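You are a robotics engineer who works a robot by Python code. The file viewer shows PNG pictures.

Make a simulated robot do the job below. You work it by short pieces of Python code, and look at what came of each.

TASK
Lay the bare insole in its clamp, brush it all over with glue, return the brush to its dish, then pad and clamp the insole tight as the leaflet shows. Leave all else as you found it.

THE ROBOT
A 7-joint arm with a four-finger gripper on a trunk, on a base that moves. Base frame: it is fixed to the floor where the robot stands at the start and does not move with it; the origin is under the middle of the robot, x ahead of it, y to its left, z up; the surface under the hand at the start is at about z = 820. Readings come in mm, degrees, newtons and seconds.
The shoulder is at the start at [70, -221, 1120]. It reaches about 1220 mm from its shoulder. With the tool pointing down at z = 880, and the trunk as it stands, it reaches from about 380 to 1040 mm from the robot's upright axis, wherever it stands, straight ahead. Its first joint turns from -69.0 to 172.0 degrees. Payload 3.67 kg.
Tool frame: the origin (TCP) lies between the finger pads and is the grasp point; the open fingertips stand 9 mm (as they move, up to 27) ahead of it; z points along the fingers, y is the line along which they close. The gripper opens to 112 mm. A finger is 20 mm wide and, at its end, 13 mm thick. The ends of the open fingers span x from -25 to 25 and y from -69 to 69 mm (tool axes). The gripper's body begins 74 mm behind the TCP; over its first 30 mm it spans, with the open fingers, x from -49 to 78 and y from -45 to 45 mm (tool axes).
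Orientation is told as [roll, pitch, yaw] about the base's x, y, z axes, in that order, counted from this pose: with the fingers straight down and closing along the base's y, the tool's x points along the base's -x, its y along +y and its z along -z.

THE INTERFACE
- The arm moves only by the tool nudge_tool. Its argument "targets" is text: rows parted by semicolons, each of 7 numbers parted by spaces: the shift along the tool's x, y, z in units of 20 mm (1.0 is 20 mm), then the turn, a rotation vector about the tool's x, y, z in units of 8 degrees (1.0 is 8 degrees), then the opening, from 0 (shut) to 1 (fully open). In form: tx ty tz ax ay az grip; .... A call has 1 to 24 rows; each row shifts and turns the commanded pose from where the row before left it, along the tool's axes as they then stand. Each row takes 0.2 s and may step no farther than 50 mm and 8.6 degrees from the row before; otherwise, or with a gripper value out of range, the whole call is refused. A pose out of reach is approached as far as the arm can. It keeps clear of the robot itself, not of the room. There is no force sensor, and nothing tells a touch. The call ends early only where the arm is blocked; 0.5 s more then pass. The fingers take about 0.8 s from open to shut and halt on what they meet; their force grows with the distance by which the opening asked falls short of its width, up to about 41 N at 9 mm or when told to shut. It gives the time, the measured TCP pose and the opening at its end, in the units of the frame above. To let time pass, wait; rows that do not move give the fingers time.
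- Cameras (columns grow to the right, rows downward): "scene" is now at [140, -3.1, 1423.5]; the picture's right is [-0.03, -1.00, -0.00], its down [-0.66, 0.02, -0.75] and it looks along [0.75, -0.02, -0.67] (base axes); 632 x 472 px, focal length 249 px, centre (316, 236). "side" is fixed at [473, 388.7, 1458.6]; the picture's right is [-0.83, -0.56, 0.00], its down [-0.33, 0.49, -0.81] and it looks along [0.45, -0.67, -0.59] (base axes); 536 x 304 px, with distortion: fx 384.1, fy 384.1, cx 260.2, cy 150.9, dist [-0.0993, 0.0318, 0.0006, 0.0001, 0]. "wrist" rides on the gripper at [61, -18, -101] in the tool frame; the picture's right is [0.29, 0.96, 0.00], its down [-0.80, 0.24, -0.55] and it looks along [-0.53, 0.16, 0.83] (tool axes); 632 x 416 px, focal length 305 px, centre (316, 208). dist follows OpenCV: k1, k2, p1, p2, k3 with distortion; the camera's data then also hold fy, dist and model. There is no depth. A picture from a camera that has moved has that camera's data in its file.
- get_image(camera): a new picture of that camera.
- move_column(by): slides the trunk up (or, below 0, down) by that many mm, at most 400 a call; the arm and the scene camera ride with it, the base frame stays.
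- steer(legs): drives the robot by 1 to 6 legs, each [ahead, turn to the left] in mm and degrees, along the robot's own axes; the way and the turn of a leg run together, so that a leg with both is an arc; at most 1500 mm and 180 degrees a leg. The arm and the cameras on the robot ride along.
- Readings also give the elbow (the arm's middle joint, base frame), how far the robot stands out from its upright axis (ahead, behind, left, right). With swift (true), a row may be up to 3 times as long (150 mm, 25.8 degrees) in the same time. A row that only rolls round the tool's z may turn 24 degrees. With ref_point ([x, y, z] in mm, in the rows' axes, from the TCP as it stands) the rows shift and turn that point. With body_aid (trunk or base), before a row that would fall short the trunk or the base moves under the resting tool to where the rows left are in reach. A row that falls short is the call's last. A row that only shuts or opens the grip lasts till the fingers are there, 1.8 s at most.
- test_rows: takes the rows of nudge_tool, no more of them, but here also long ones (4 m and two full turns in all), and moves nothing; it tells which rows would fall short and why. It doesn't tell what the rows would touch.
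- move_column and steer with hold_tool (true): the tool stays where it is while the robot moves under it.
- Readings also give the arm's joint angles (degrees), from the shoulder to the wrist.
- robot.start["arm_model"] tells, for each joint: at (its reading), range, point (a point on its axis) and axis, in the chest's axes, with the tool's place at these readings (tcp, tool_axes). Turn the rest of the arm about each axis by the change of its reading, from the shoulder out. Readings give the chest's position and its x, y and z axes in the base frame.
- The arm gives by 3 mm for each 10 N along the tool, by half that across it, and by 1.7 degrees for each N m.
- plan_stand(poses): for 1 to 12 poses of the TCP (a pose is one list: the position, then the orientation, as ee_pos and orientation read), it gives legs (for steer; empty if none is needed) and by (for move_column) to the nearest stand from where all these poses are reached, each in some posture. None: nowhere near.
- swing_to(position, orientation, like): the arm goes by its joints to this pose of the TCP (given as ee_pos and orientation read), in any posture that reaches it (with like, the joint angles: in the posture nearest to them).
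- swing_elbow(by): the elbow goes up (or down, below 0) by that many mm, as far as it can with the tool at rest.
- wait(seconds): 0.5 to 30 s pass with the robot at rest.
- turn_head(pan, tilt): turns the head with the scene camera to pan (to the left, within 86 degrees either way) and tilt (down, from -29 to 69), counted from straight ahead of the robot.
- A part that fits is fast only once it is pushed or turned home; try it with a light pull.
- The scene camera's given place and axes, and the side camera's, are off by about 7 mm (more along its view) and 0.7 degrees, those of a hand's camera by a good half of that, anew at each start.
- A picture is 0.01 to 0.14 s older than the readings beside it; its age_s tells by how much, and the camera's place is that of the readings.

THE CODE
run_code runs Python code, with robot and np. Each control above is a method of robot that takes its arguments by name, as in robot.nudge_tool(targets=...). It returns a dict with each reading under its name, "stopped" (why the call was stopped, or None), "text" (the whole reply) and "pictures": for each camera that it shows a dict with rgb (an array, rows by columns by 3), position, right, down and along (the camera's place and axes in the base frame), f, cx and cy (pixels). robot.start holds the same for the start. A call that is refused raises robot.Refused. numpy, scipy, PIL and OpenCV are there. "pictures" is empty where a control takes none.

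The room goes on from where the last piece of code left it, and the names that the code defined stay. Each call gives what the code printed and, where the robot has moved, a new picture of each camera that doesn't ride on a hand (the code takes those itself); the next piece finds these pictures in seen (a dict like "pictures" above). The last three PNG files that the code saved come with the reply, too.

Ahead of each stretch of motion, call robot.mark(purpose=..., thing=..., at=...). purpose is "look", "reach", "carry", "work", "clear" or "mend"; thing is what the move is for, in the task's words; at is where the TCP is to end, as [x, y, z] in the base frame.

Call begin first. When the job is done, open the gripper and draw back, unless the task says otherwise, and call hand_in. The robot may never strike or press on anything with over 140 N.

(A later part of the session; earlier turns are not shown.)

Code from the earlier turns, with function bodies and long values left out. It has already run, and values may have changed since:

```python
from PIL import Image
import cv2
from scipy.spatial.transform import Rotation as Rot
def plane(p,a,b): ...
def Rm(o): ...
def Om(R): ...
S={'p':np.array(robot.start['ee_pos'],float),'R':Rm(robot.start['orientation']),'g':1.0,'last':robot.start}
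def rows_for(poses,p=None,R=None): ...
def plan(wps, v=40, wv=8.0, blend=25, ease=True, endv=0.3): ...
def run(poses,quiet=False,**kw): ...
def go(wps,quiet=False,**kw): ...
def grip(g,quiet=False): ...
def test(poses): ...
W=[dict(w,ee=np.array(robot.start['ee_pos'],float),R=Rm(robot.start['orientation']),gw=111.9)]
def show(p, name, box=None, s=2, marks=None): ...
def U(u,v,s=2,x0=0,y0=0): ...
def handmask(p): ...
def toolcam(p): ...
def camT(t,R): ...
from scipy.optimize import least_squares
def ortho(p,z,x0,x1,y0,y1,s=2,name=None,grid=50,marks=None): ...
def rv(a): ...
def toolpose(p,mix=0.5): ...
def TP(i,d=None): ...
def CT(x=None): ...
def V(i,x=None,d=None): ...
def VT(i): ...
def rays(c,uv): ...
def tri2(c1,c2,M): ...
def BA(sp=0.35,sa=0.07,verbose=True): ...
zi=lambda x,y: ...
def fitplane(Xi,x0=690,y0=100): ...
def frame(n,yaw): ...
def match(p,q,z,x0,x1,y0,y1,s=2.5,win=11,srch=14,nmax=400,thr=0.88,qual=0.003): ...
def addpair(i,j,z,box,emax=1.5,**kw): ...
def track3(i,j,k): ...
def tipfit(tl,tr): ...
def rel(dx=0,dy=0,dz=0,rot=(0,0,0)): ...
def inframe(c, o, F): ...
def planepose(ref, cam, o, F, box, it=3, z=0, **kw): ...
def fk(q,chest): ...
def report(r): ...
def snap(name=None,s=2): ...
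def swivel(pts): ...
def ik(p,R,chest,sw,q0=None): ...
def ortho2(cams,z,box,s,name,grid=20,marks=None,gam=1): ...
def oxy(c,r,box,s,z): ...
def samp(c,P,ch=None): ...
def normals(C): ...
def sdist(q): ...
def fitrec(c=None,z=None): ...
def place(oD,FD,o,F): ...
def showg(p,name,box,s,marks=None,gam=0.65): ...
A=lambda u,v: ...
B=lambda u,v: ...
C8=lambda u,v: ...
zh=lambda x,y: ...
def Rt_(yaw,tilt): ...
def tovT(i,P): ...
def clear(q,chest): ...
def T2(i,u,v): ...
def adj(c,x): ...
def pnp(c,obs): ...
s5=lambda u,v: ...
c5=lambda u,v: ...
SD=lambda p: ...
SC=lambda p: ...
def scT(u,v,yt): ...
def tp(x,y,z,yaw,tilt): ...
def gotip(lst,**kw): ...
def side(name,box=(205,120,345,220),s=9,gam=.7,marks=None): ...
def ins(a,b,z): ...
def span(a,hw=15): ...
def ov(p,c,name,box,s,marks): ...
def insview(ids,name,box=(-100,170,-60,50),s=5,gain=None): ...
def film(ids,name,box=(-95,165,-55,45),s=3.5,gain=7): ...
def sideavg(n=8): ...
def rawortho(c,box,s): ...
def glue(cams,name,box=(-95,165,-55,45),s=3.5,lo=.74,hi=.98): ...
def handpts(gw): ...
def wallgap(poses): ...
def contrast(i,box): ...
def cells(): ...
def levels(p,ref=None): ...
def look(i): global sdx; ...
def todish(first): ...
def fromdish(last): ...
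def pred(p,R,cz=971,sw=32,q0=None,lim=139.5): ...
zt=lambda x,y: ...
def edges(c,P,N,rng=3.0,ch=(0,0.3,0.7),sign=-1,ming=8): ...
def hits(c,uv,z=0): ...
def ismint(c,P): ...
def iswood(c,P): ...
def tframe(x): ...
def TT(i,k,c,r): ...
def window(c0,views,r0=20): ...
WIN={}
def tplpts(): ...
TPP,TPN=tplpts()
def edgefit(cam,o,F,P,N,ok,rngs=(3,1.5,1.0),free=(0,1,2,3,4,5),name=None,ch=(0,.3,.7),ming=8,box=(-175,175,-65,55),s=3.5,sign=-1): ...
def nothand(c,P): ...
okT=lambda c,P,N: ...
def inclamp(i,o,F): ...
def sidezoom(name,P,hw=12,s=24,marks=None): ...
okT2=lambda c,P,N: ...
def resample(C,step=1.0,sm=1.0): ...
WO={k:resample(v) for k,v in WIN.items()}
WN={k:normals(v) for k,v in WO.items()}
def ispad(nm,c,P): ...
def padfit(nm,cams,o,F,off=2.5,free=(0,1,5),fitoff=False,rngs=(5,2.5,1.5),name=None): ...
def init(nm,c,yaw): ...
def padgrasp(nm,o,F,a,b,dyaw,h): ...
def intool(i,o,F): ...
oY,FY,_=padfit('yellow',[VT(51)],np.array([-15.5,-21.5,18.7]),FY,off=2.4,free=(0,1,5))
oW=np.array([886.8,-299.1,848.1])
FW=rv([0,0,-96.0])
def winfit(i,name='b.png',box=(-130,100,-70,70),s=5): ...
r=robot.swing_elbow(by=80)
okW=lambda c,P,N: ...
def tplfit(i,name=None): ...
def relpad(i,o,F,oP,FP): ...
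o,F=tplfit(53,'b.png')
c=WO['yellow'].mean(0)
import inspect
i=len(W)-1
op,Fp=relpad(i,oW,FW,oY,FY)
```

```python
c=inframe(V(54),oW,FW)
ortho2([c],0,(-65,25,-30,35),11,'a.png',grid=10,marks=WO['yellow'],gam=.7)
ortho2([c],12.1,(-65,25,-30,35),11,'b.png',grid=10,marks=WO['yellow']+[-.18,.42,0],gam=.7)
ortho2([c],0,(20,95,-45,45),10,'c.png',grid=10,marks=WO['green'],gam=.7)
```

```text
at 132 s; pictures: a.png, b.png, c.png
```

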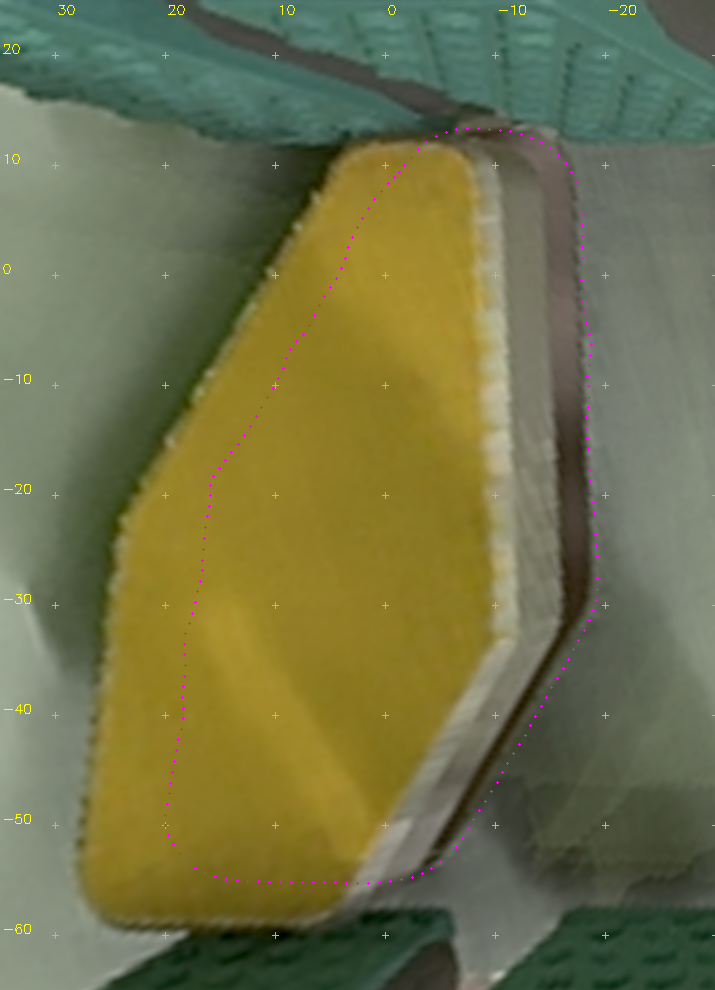

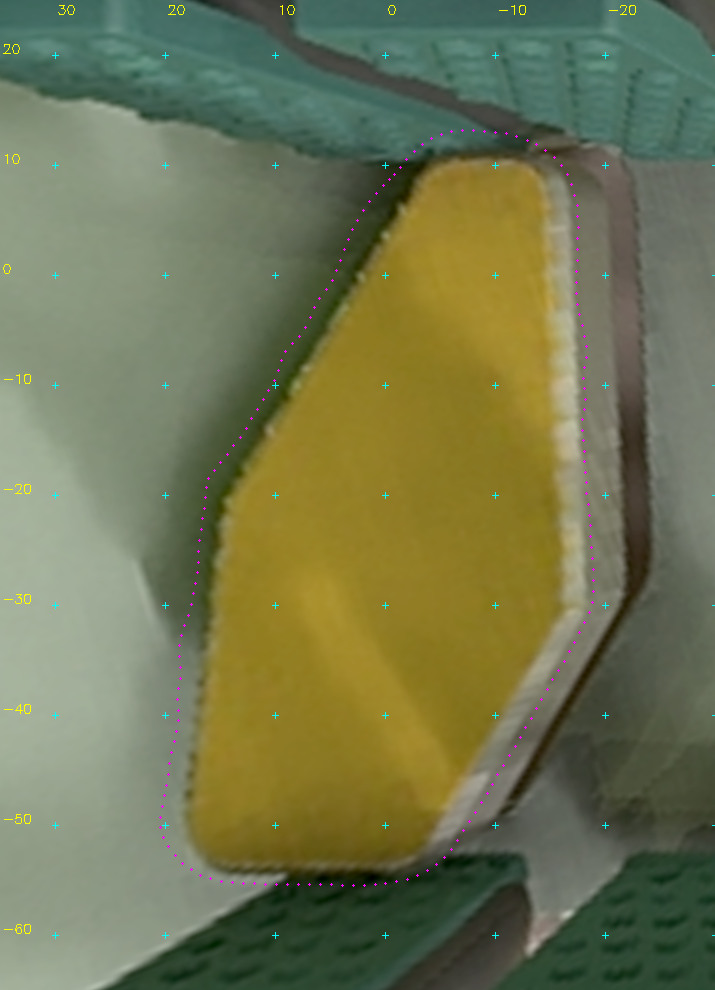

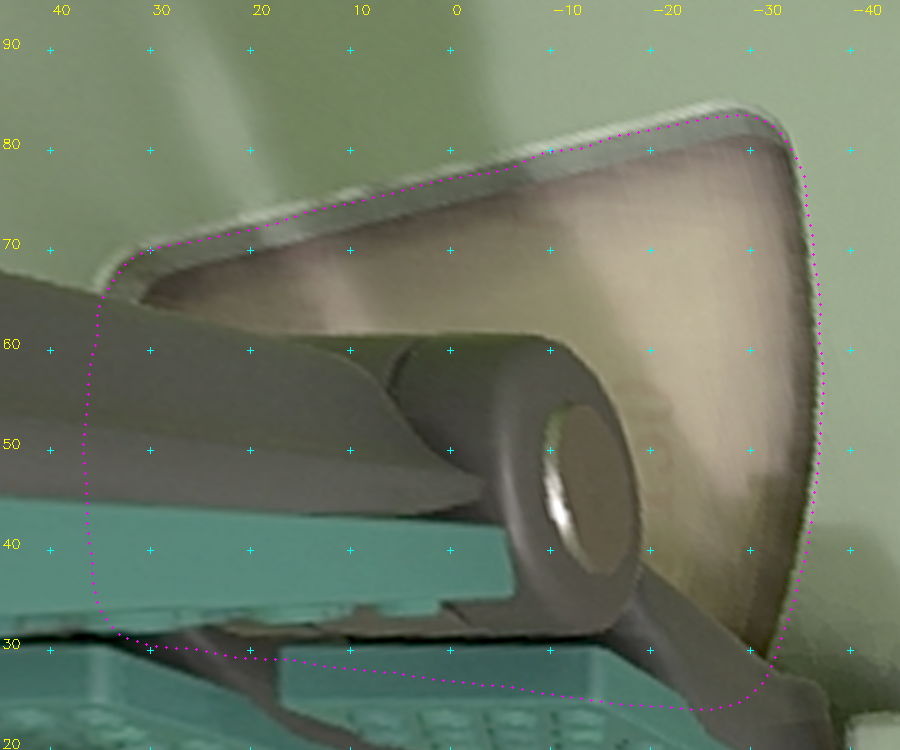

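```python
d=FW@np.array([0.8,-0.5,0])
p1=S['p']+d
p2=p1+[0,0,-5.8]
robot.mark(purpose='carry',thing='yellow pad',at=p2.round(1).tolist())
run([(p1+[0,0,-.5],S['R'],S['g']),(p1+[0,0,-2.5],S['R'],S['g']),(p1+[0,0,-4.5],S['R'],S['g']),(p2,S['R'],S['g'])])
snap('a.png');i=len(W)-1
op,Fp=relpad(i,oW,FW,oY,FY)
print(op,Rot.from_matrix(Fp).as_euler('xyz',degrees=True))
c=inframe(V(i),oW,FW)
ortho2([c],0,(-65,25,-30,35),11,'b.png',grid=10,marks=WO['yellow'],gam=.7)
winfit(i,'c.png')
```

```text
t 133.5 pos [872.2, -276.7, 876.7] ori [0.2, 0.0, -6.1] w 65.8 err [-1.   0.1  1.3] [ 0.2  -0.02  0.28] stop None
   joints [127.4, 31.0, 39.6, 79.8, 128.2, 71.6, -145.8] elbow [450.8, -466.2, 1226.6] chest z 970.9 {'shelf': 114, 'leaflet': 47, 'wall': 83, 'back': 145}
wrist picture 55 cam-err [ 0.6 -0.6 -0.5] [ 0.2  -0.16  0.27]
[ 0.94657647 -0.56507913  8.91680508] [0.07121724 0.2062229  0.27350928]
at 134 s; pictures: scene, side, a.png, b.png, c.png
```

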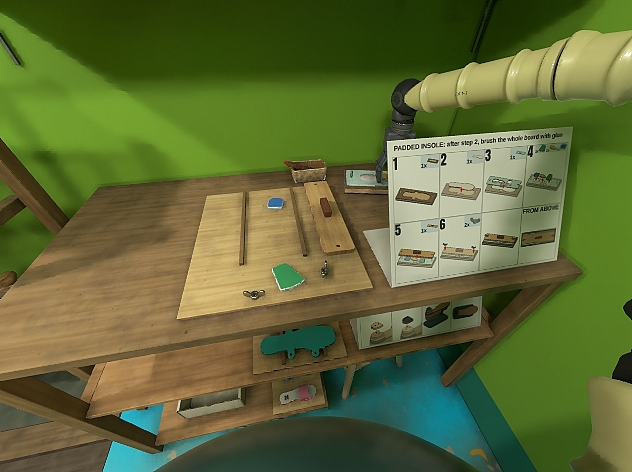

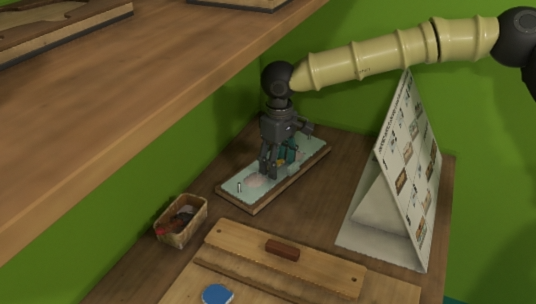

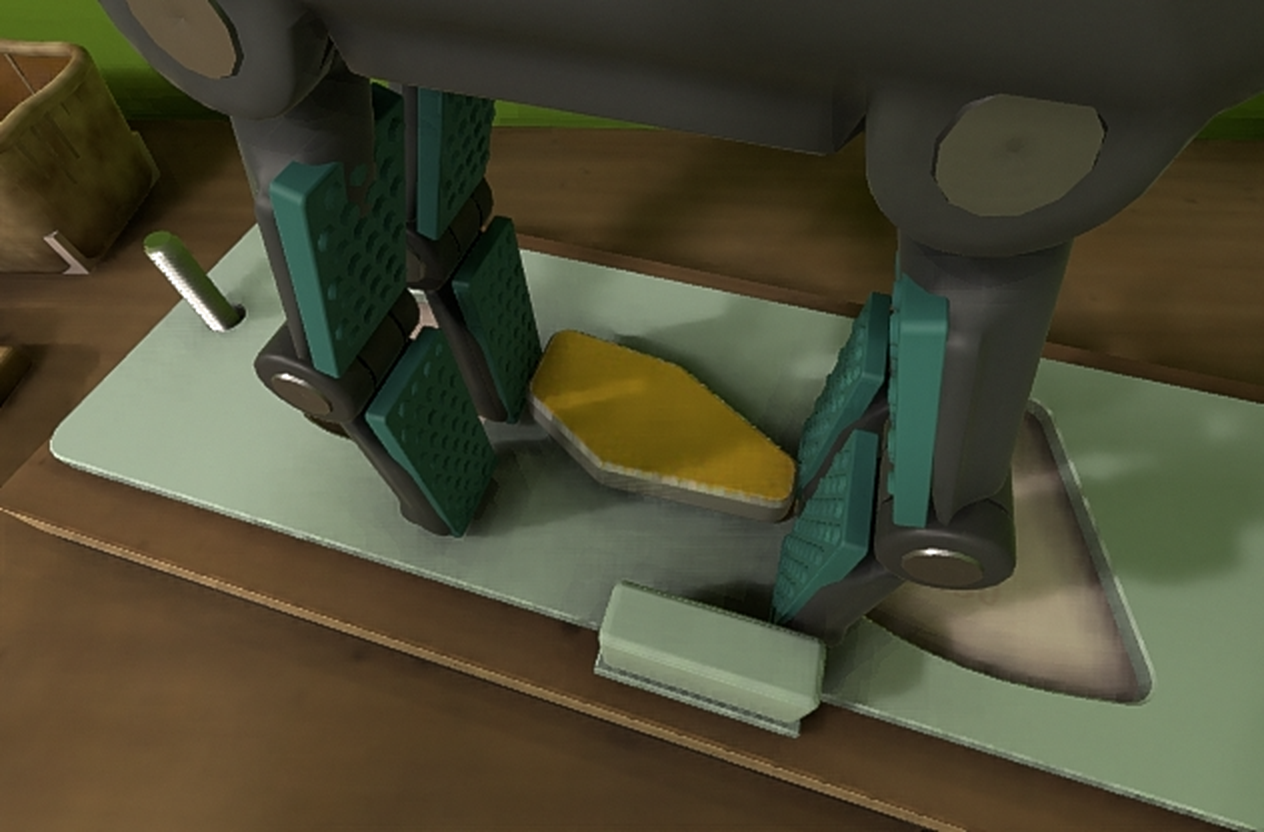

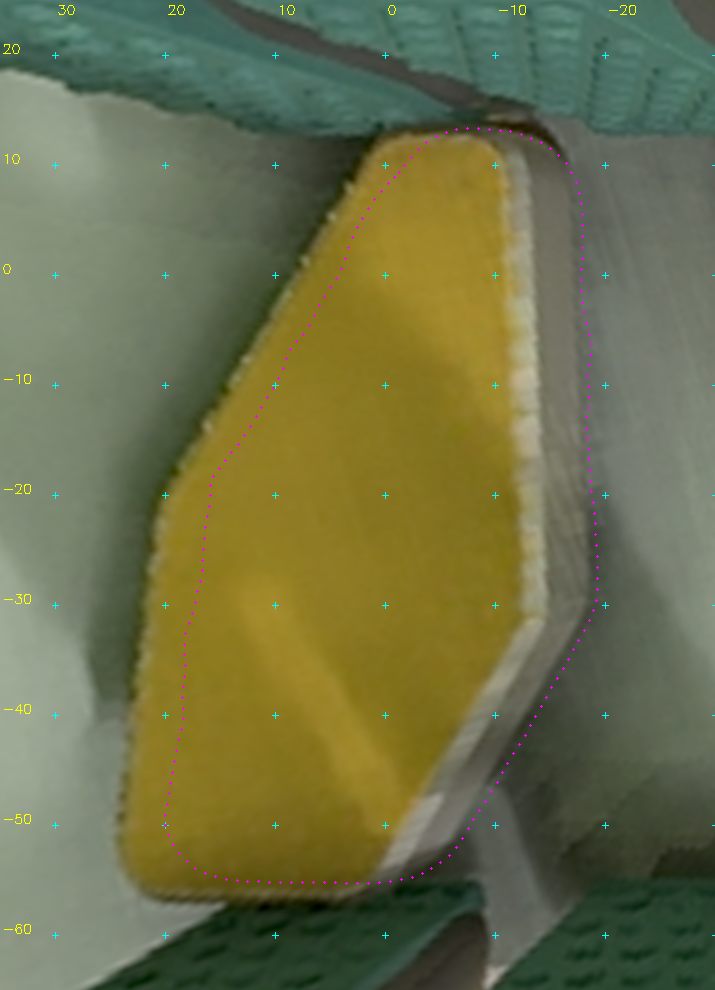

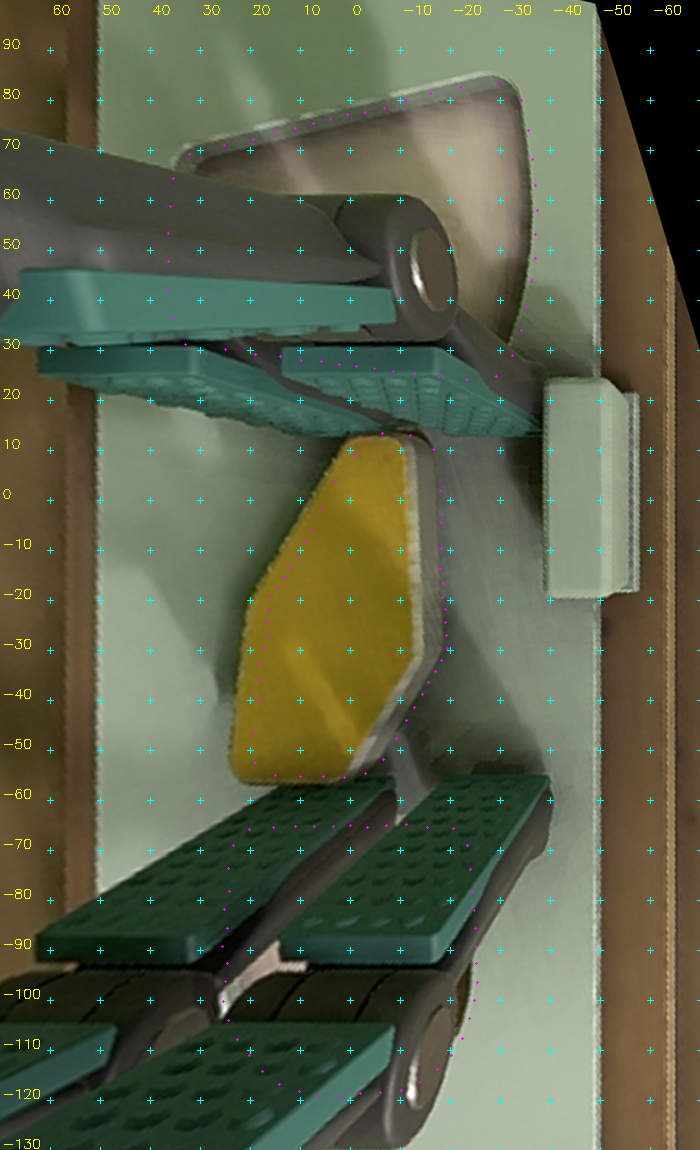

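```python
p2=S['p']+[0,0,-3.0]+FW@np.array([0,0.2,0])
robot.mark(purpose='carry',thing='yellow pad',at=p2.round(1).tolist())
run([((S['p']+p2)/2,S['R'],S['g']),(p2,S['R'],S['g'])])
snap('a.png');i=len(W)-1
op,Fp=relpad(i,oW,FW,oY,FY)
print(op,Rot.from_matrix(Fp).as_euler('xyz',degrees=True))
c=inframe(V(i),oW,FW)
ortho2([c],0,(-65,25,-30,35),11,'b.png',grid=10,marks=WO['yellow'],gam=.7)
tplfit(i-2);tplfit(i-1);tplfit(i)
for k in (i-2,i-1,i):
    o,F=edgefit(V(k),oW,FW,TPP,TPN,okW,rngs=(3,1.5,1.0),free=(0,1,2,5),ch=(0,.6,.4));print(relpad(k,o,F,oY,FY)[0])
```

```text
t 134.1 pos [872.2, -276.7, 876.7] ori [0.1, 0.0, -6.1] w 65.8 err [-1.2  0.1  4.3] [ 0.1  -0.01  0.28] stop None
   joints [127.3, 30.9, 39.7, 79.7, 128.2, 71.7, -145.8] elbow [453.4, -468.2, 1226.2] chest z 970.1 {'shelf': 114, 'leaflet': 46, 'wall': 83, 'back': 143}
wrist picture 56 cam-err [ 0.4 -0.7  2.3] [ 0.17 -0.15  0.26]
[ 0.99655515 -0.52946888  8.87754139] [0.06426686 0.14214881 0.26637261]
n 75 mad 0.01 sd [0.14 0.06 0.11 0.03]
template in view [ 885.84 -301.5   849.06] -95.93
n 70 mad 0.07 sd [0.15 0.06 0.11 0.02]
template in view [ 886.02 -302.28  849.34] -95.99
n 88 mad 0.01 sd [0.11 0.05 0.08 0.02]
template in view [ 886.02 -302.25  849.18] -95.96
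n 75 mad 0.01 sd [0.14 0.06 0.11 0.03]
[-2.66091687  1.12583088 11.16422991]
n 70 mad 0.07 sd [0.15 0.06 0.11 0.02]
[-2.29286641 -0.12331086  7.67261008]
n 88 mad 0.01 sd [0.11 0.05 0.08 0.02]
[-2.21924259 -0.08543384  7.7970252 ]
at 134 s; pictures: scene, side, a.png, b.png
```

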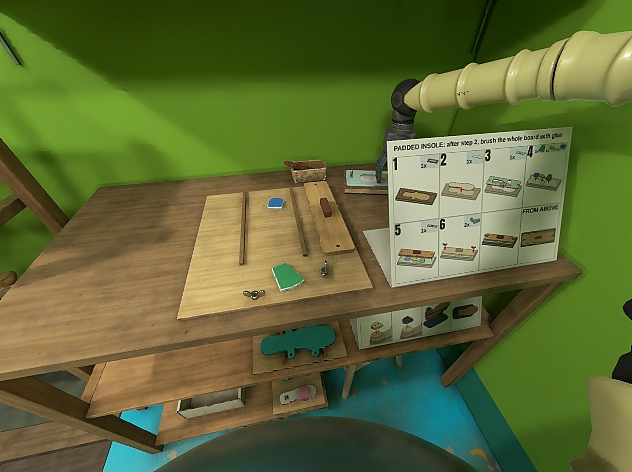

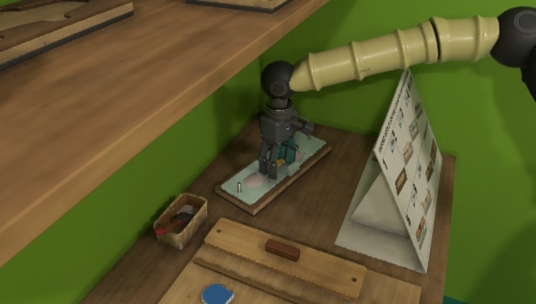

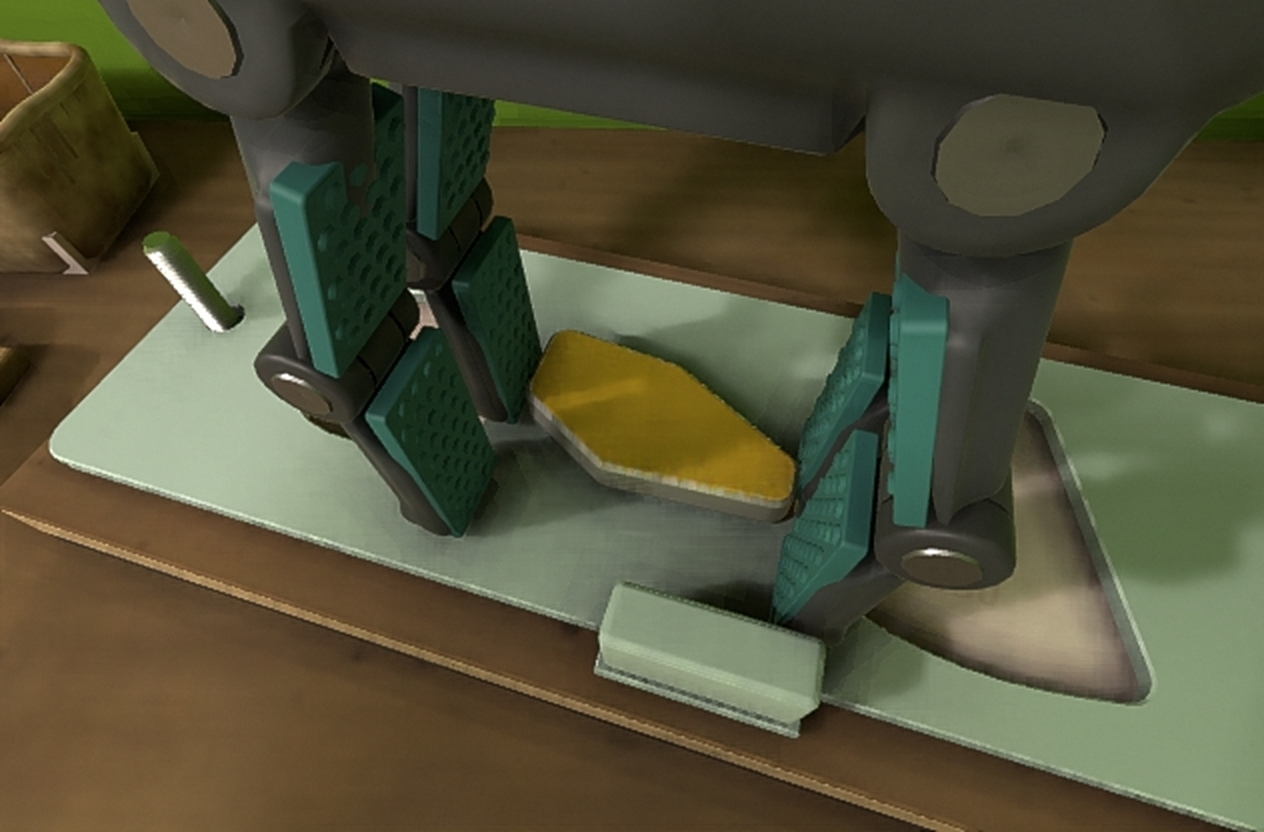

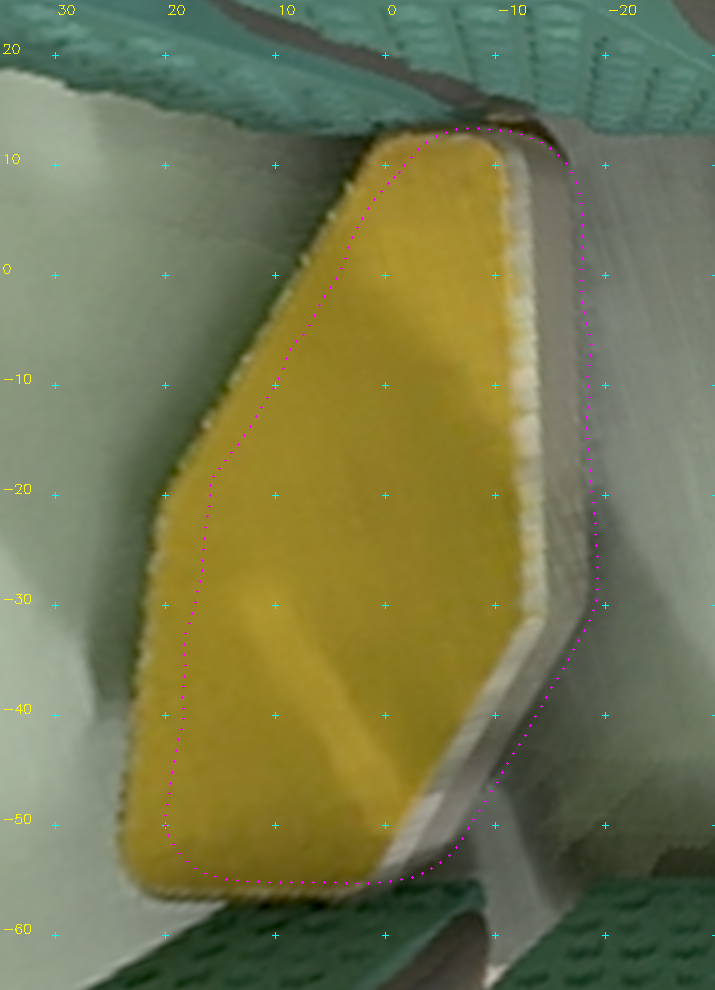

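```python
p0=S['p'].copy()
robot.mark(purpose='clear',thing='yellow pad',at=[872,-274,916])
run([(p0+[0,0,4.0],S['R'],S['g']),(p0+[0,0,4.0],S['R'],73/112),(p0+[0,0,4.0],S['R'],73/112)],quiet=True)
go([((p0[0],p0[1],900),None,None),((872,-274,916),None,None)],v=25)
snap('a.png');i=len(W)-1
o,F=tplfit(i)
c=inframe(V(i),oW,FW)
ortho2([c],0,(-65,25,-30,35),11,'b.png',grid=10,marks=WO['yellow'],gam=.7)
winfit(i,'c.png')
```

```text
t 136.0 pos [872.6, -274.6, 913.1] ori [0.1, 0.2, -6.1] w 73.3 err [ 0.6 -0.6 -2.9] [0.12 0.19 0.27] stop None
   joints [129.5, 30.5, 40.2, 78.6, 129.6, 74.6, -146.4] elbow [441.9, -464.0, 1240.1] chest z 970.3 {'shelf': 89, 'leaflet': 73, 'wall': 87, 'back': 144}
wrist picture 57 cam-err [-0.5 -1.8 -1.6] [0.1  0.06 0.2 ]
n 87 mad 0.09 sd [0.12 0.06 0.11 0.03]
template in view [ 886.17 -301.62  848.85] -95.99
at 136 s; pictures: scene, side, a.png, b.png, c.png
```

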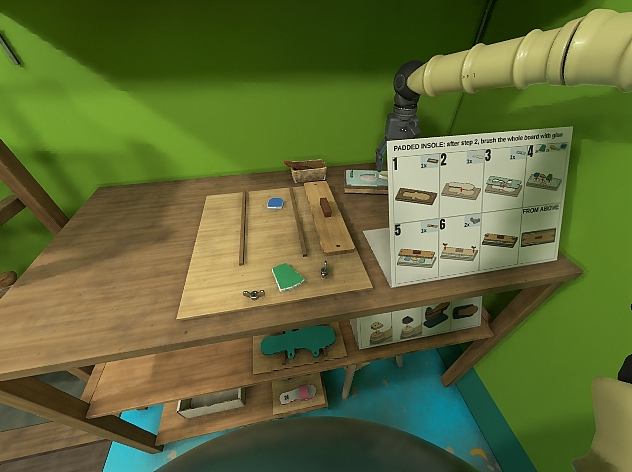

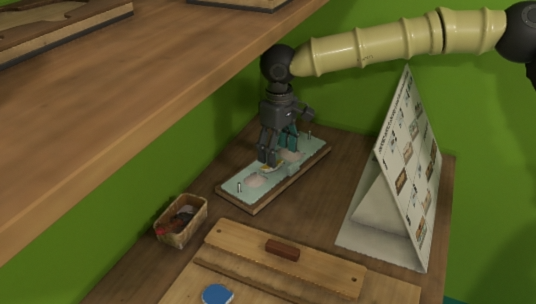

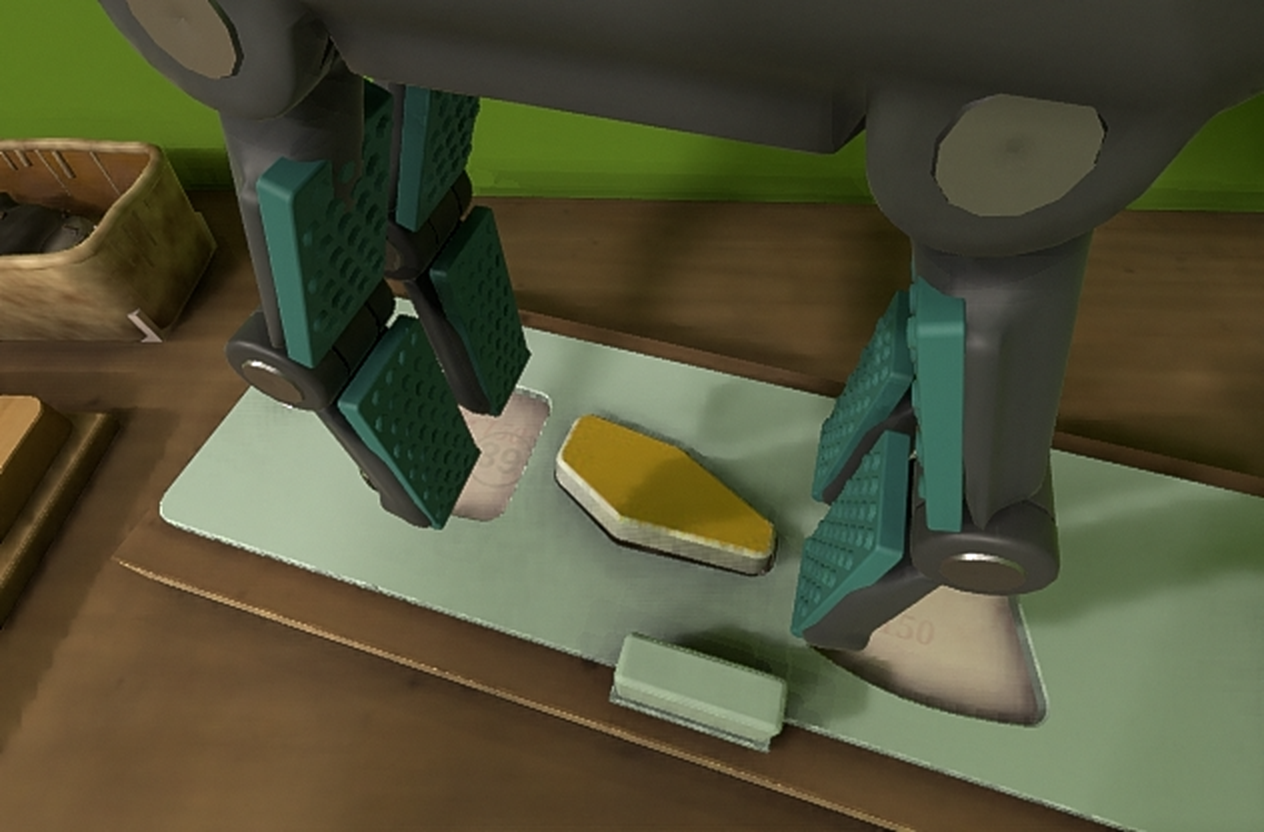

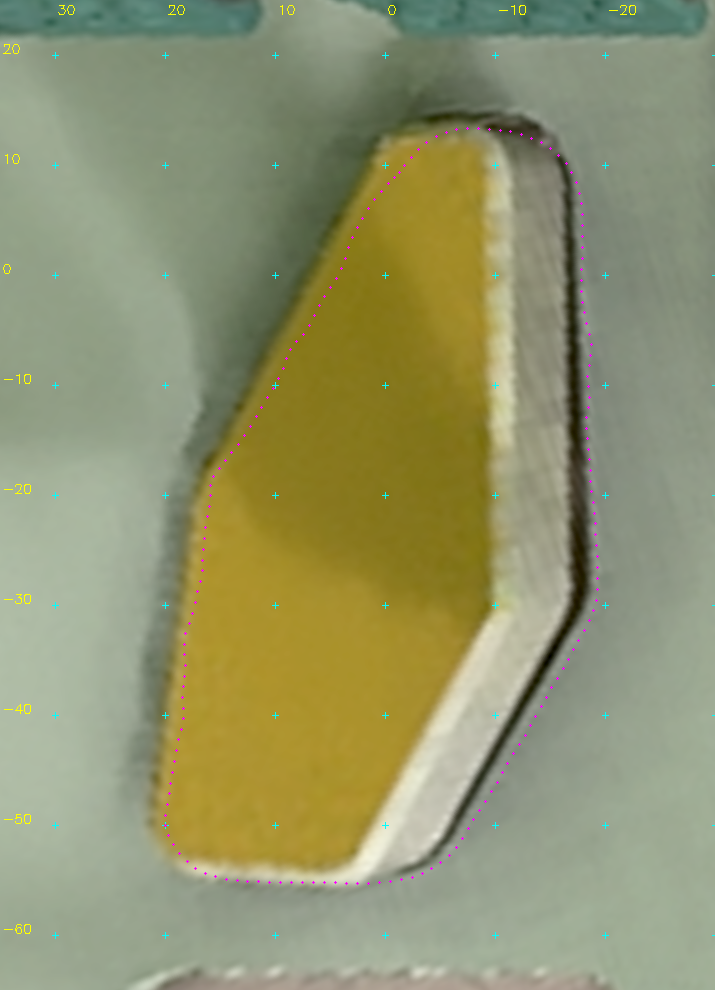

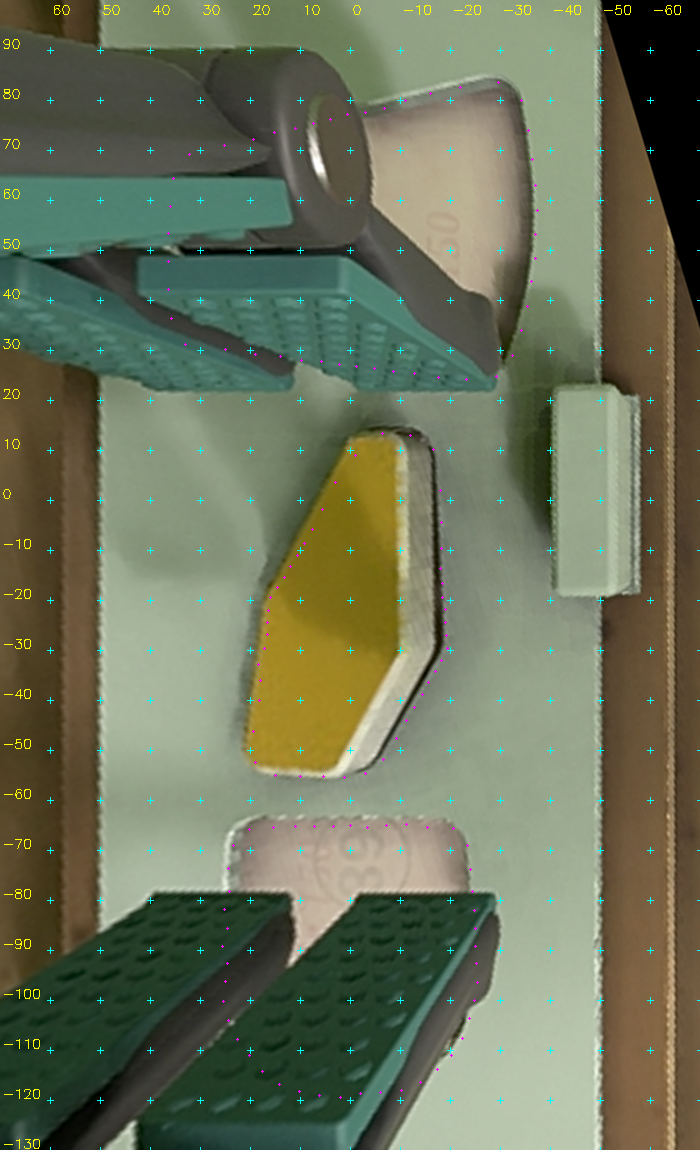

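```python
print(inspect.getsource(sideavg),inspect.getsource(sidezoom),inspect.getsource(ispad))
o0=oW+FW@np.array([0.5,0,7.]);F0=FW@rv([-15,0,0])
for k in range(2):
    o0,F0,_=padfit('yellow',[V(57)],o0,F0,off=2.4,free=(0,1,2,3,4,5),rngs=(4,2.5,1.5),name='a.png')
print(FW.T@(o0-oW),Rot.from_matrix(FW.T@F0).as_rotvec(degrees=True))
P=WO['yellow']-WN['yellow']*2.4
Q=(FW.T@((F0@P.T).T+o0-oW).T).T
print(Q[::8].round(1))
im=Image.fromarray(W[57]['rgb']).crop((255,185,415,305)).resize((1280,960),Image.BICUBIC);im.save('b.png')
```

```text
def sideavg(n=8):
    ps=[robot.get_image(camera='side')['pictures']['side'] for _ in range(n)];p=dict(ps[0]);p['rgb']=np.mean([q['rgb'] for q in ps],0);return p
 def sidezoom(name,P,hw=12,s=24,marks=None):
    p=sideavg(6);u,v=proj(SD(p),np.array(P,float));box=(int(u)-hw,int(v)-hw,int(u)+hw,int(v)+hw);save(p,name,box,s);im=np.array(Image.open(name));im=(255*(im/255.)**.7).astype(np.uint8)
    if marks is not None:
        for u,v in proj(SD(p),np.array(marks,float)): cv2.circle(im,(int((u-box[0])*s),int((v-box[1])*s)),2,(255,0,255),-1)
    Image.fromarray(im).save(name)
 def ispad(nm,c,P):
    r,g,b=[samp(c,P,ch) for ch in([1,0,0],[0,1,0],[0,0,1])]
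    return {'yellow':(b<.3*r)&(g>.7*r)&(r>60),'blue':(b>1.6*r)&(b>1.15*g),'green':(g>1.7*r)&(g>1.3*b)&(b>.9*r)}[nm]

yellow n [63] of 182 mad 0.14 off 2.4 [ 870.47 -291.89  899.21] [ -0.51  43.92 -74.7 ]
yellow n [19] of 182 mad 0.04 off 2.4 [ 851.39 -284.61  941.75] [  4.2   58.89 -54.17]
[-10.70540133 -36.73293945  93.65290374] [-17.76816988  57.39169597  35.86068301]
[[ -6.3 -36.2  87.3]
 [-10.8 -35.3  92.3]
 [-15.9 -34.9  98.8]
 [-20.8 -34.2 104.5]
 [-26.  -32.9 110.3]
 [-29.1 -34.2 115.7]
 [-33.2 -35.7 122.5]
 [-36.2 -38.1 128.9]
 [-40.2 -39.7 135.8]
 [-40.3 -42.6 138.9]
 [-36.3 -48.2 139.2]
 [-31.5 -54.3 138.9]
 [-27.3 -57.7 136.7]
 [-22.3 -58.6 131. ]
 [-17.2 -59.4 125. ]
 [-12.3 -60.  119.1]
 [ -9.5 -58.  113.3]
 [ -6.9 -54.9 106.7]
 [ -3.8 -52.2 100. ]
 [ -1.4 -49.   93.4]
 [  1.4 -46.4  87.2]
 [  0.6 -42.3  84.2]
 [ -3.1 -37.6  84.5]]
at 136 s; pictures: a.png, b.png
```

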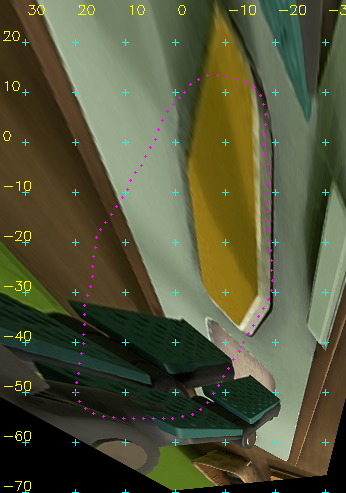

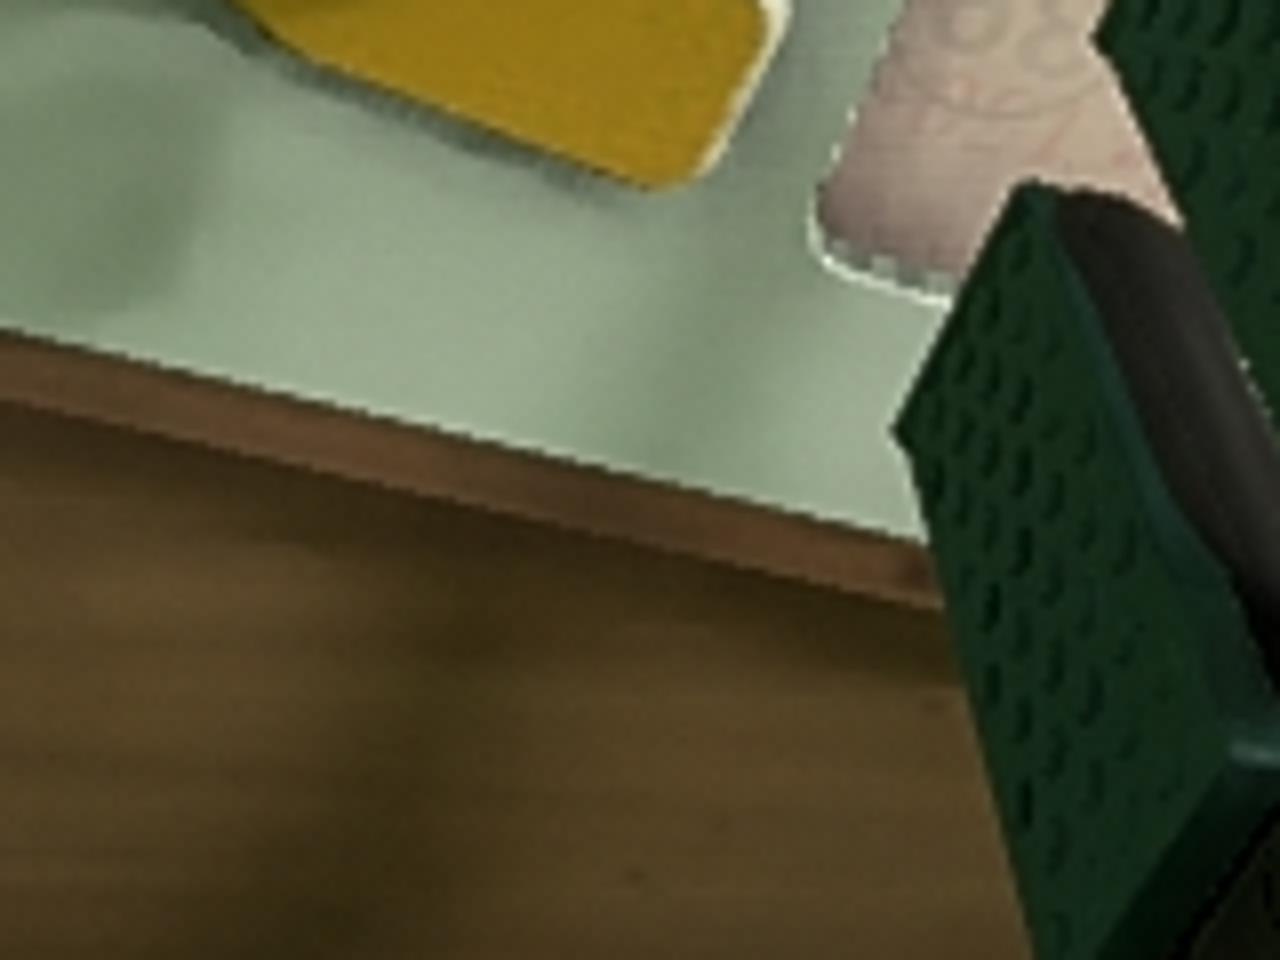

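```python
from scipy.spatial import cKDTree
def ycont(i,thr=.5):
    im=cv2.resize(np.asarray(W[i]['rgb']).astype(np.float32),None,fx=6,fy=6,interpolation=cv2.INTER_CUBIC)
    r,g,b=im[...,0],im[...,1],im[...,2]
    m=((b<thr*(r+g)/2*.9)&(g>.62*r)&(g<1.02*r)&(r>45)).astype(np.uint8)
    m=cv2.morphologyEx(m,cv2.MORPH_OPEN,np.ones((15,15),np.uint8))
    cs,_=cv2.findContours(m,cv2.RETR_EXTERNAL,cv2.CHAIN_APPROX_NONE)
    ctr=np.array([316,190])
    cs=[c for c in cs if cv2.contourArea(c)>36*1500]
    c=min(cs,key=lambda c:np.linalg.norm(c[:,0].mean(0)/6-ctr))
    return (c[::6,0]+.5)/6
u56=ycont(54);u57=ycont(57)
ref=hits(inframe(VT(54),oY,FY),u56)
print(ref.min(0),ref.max(0),len(ref))
def dense(P):
    return np.concatenate([np.linspace(P[k],P[(k+1)%len(P)],6,endpoint=False) for k in range(len(P))])
tree=cKDTree(dense(ref)[:,:2])
def fit6(cam,uv,x0):
    def f(x):
        q=hits(inframe(cam,oW+FW@x[:3],FW@rv(x[3:])),uv);return tree.query(q[:,:2])[0]
    r=least_squares(f,x0,loss='soft_l1',f_scale=.3);return r.x,np.median(r.fun)
for x0 in ([0,0,6,0,0,0],[0,0,7,-15,0,0],[0,0,7,15,0,0]):
    x,m=fit6(V(57),u57,np.array(x0,float));print(x.round(2),m.round(3))
    Q=(rv(x[3:])@ref.T).T+x[:3]
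    print(Q[::len(Q)//10].round(1).tolist())
im=np.array(Image.fromarray(W[57]['rgb'][::-1,::-1]).crop((255,185,415,305)).resize((1280,960),Image.BICUBIC));im=(255*(im/255.)**.7).astype(np.uint8)
for u,v in u57: cv2.circle(im,(int((632-u-255)*8),int((416-v-185)*8)),1,(255,0,255),-1)
Image.fromarray(im).save('b.png')
sidezoom('a.png',oW+FW@[-20,0,5],hw=22,s=20)
```

```text
[-5.36556592e+01 -1.66858959e+01 -1.42108547e-14] [1.06672585e+01 1.75261395e+01 1.42108547e-14] 322
[  1.53   2.12   4.5  -13.35   3.01   0.26] 0.097
[[11.2, -11.7, 7.3], [7.3, 0.3, 4.6], [-6.4, 8.3, 3.5], [-21.4, 16.2, 2.4], [-37.5, 18.0, 2.8], [-51.8, 14.9, 4.3], [-48.8, -2.1, 8.2], [-31.2, -12.4, 9.7], [-16.6, -13.2, 9.1], [-2.6, -12.8, 8.3], [10.4, -11.9, 7.4]]
[  1.52   2.02   4.68 -13.43   2.85   0.09] 0.095
[[11.2, -11.8, 7.5], [7.3, 0.2, 4.8], [-6.4, 8.2, 3.6], [-21.4, 16.2, 2.5], [-37.5, 18.0, 2.8], [-51.8, 15.0, 4.3], [-48.8, -2.1, 8.2], [-31.2, -12.4, 9.8], [-16.6, -13.3, 9.3], [-2.7, -12.9, 8.5], [10.4, -12.0, 7.6]]
[  1.5    2.19   4.4  -13.27   3.     0.27] 0.095
[[11.2, -11.6, 7.1], [7.3, 0.4, 4.5], [-6.4, 8.4, 3.4], [-21.5, 16.3, 2.3], [-37.6, 18.1, 2.7], [-51.8, 15.0, 4.2], [-48.8, -2.0, 8.1], [-31.2, -12.3, 9.6], [-16.6, -13.2, 9.0], [-2.7, -12.8, 8.2], [10.4, -11.8, 7.2]]
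at 136 s; pictures: b.png, a.png
```

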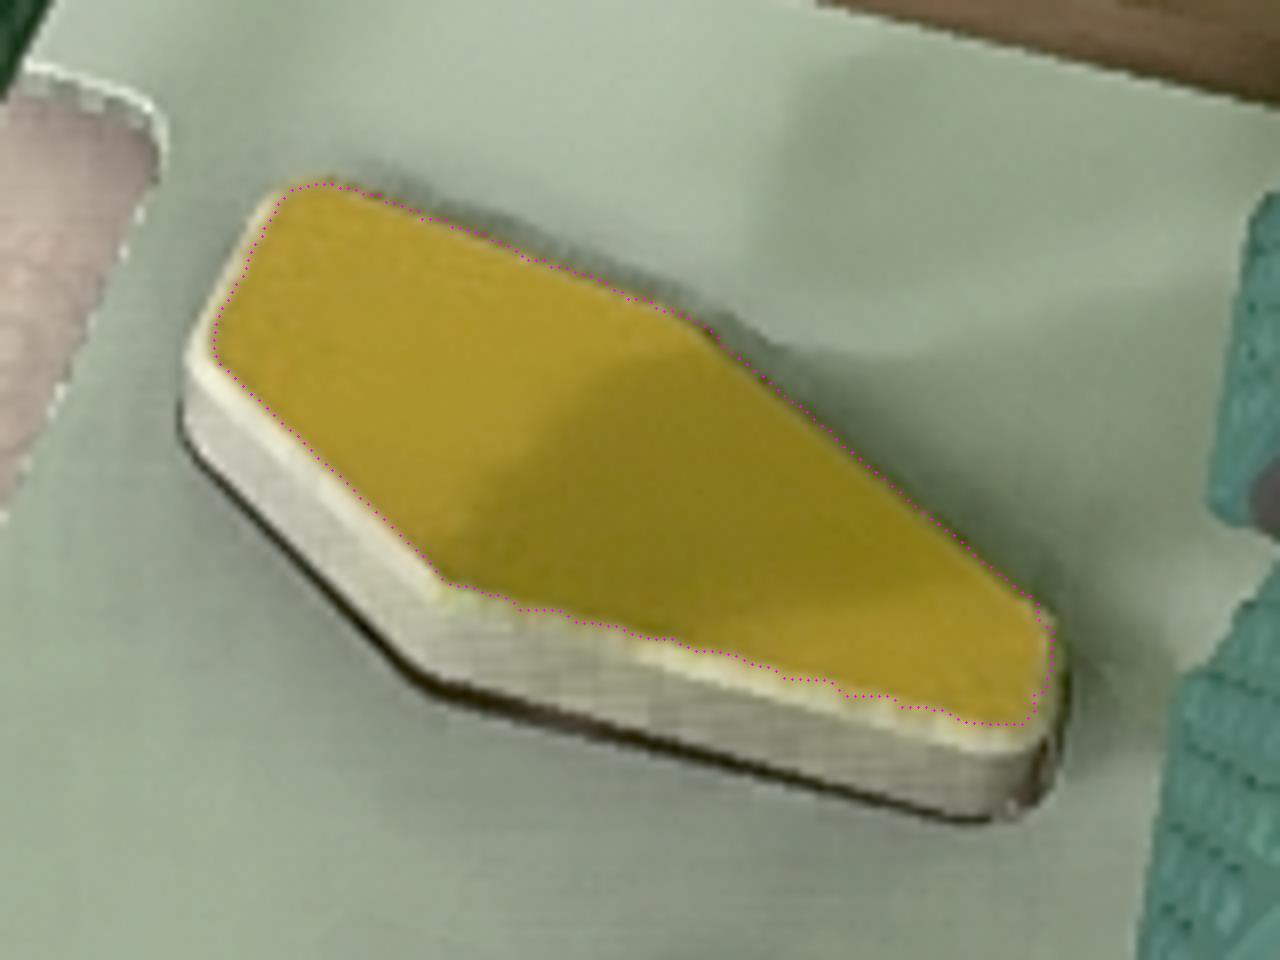

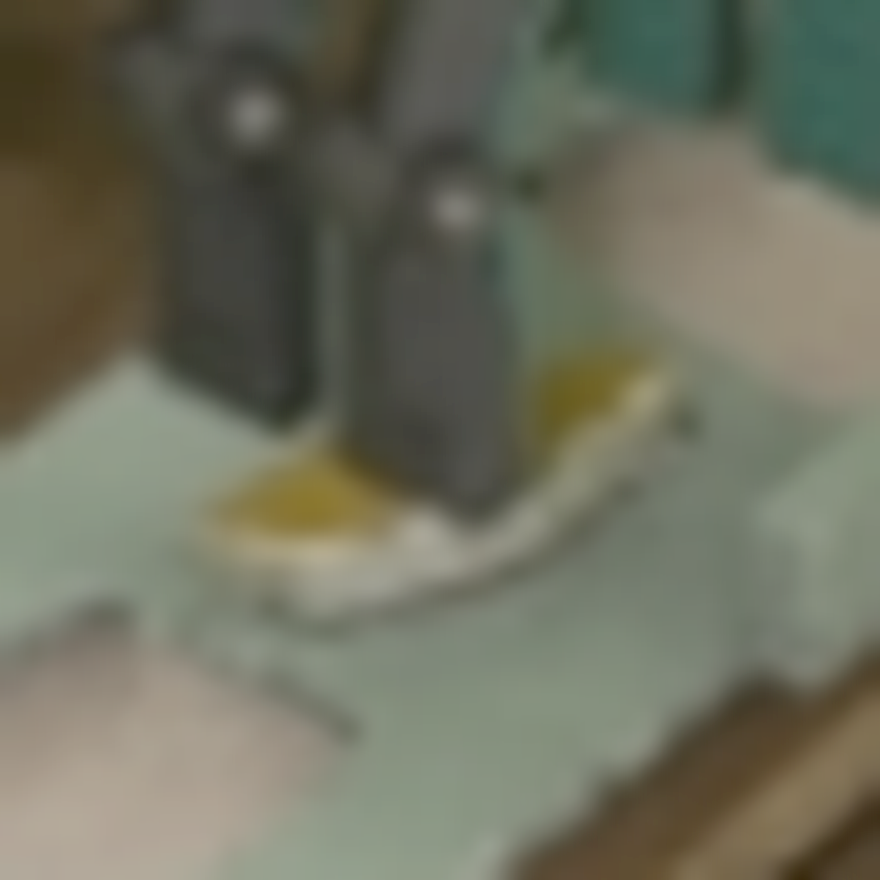

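```python
pb=p0.copy();print(pb)
q=pb+FW@np.array([0.8,0.5,0]);q[2]=877.6
robot.mark(purpose='mend',thing='yellow pad',at=(q+FW@np.array([3.6,.5,0])).round(1).tolist())
go([((q[0],q[1],895),None,None),(q,None,None)],v=22)
snap('a.png');i=len(W)-1
o,F=tplfit(i)
c=inframe(V(i),oW,FW)
ortho2([c],0,(-65,25,-30,35),11,'b.png',grid=10,marks=WO['yellow'],gam=.7)
t,R=TP(i);print('tcp in tpl',FW.T@(t-oW), F.T@(t-o));t,R=TP(56);print(FW.T@(t-oW))
x,m=fit6(V(i),ycont(i),np.array([1.5,2,4.5,-13,3,0]));print(x.round(2),m)
```

```text
[ 873.39581259 -276.82787024  872.4       ]
t 136.8 pos [873.5, -277.0, 877.9] ori [0.1, 0.3, -6.2] w 73.3 err [-0.3  0.7  0.3] [0.13 0.29 0.17] stop None
   joints [127.2, 31.1, 39.9, 79.4, 128.1, 72.1, -145.9] elbow [450.6, -471.7, 1225.8] chest z 970.4 {'shelf': 114, 'leaflet': 47, 'wall': 81, 'back': 142}
wrist picture 58 cam-err [ 0.1 -1.8 -0.8] [0.18 0.01 0.18]
n 70 mad 0.09 sd [0.14 0.06 0.1  0.03]
template in view [ 885.42 -301.08  850.22] -96.02
tcp in tpl [-19.37703197 -15.22641879  29.22673387] [-21.48552598 -14.06604029  27.10343183]
[-20.43429489 -16.00906442  27.61370688]
[  0.85   1.3    6.68 -13.28   3.07   0.35] 0.08644882962485531
at 137 s; pictures: scene, side, a.png, b.png
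```

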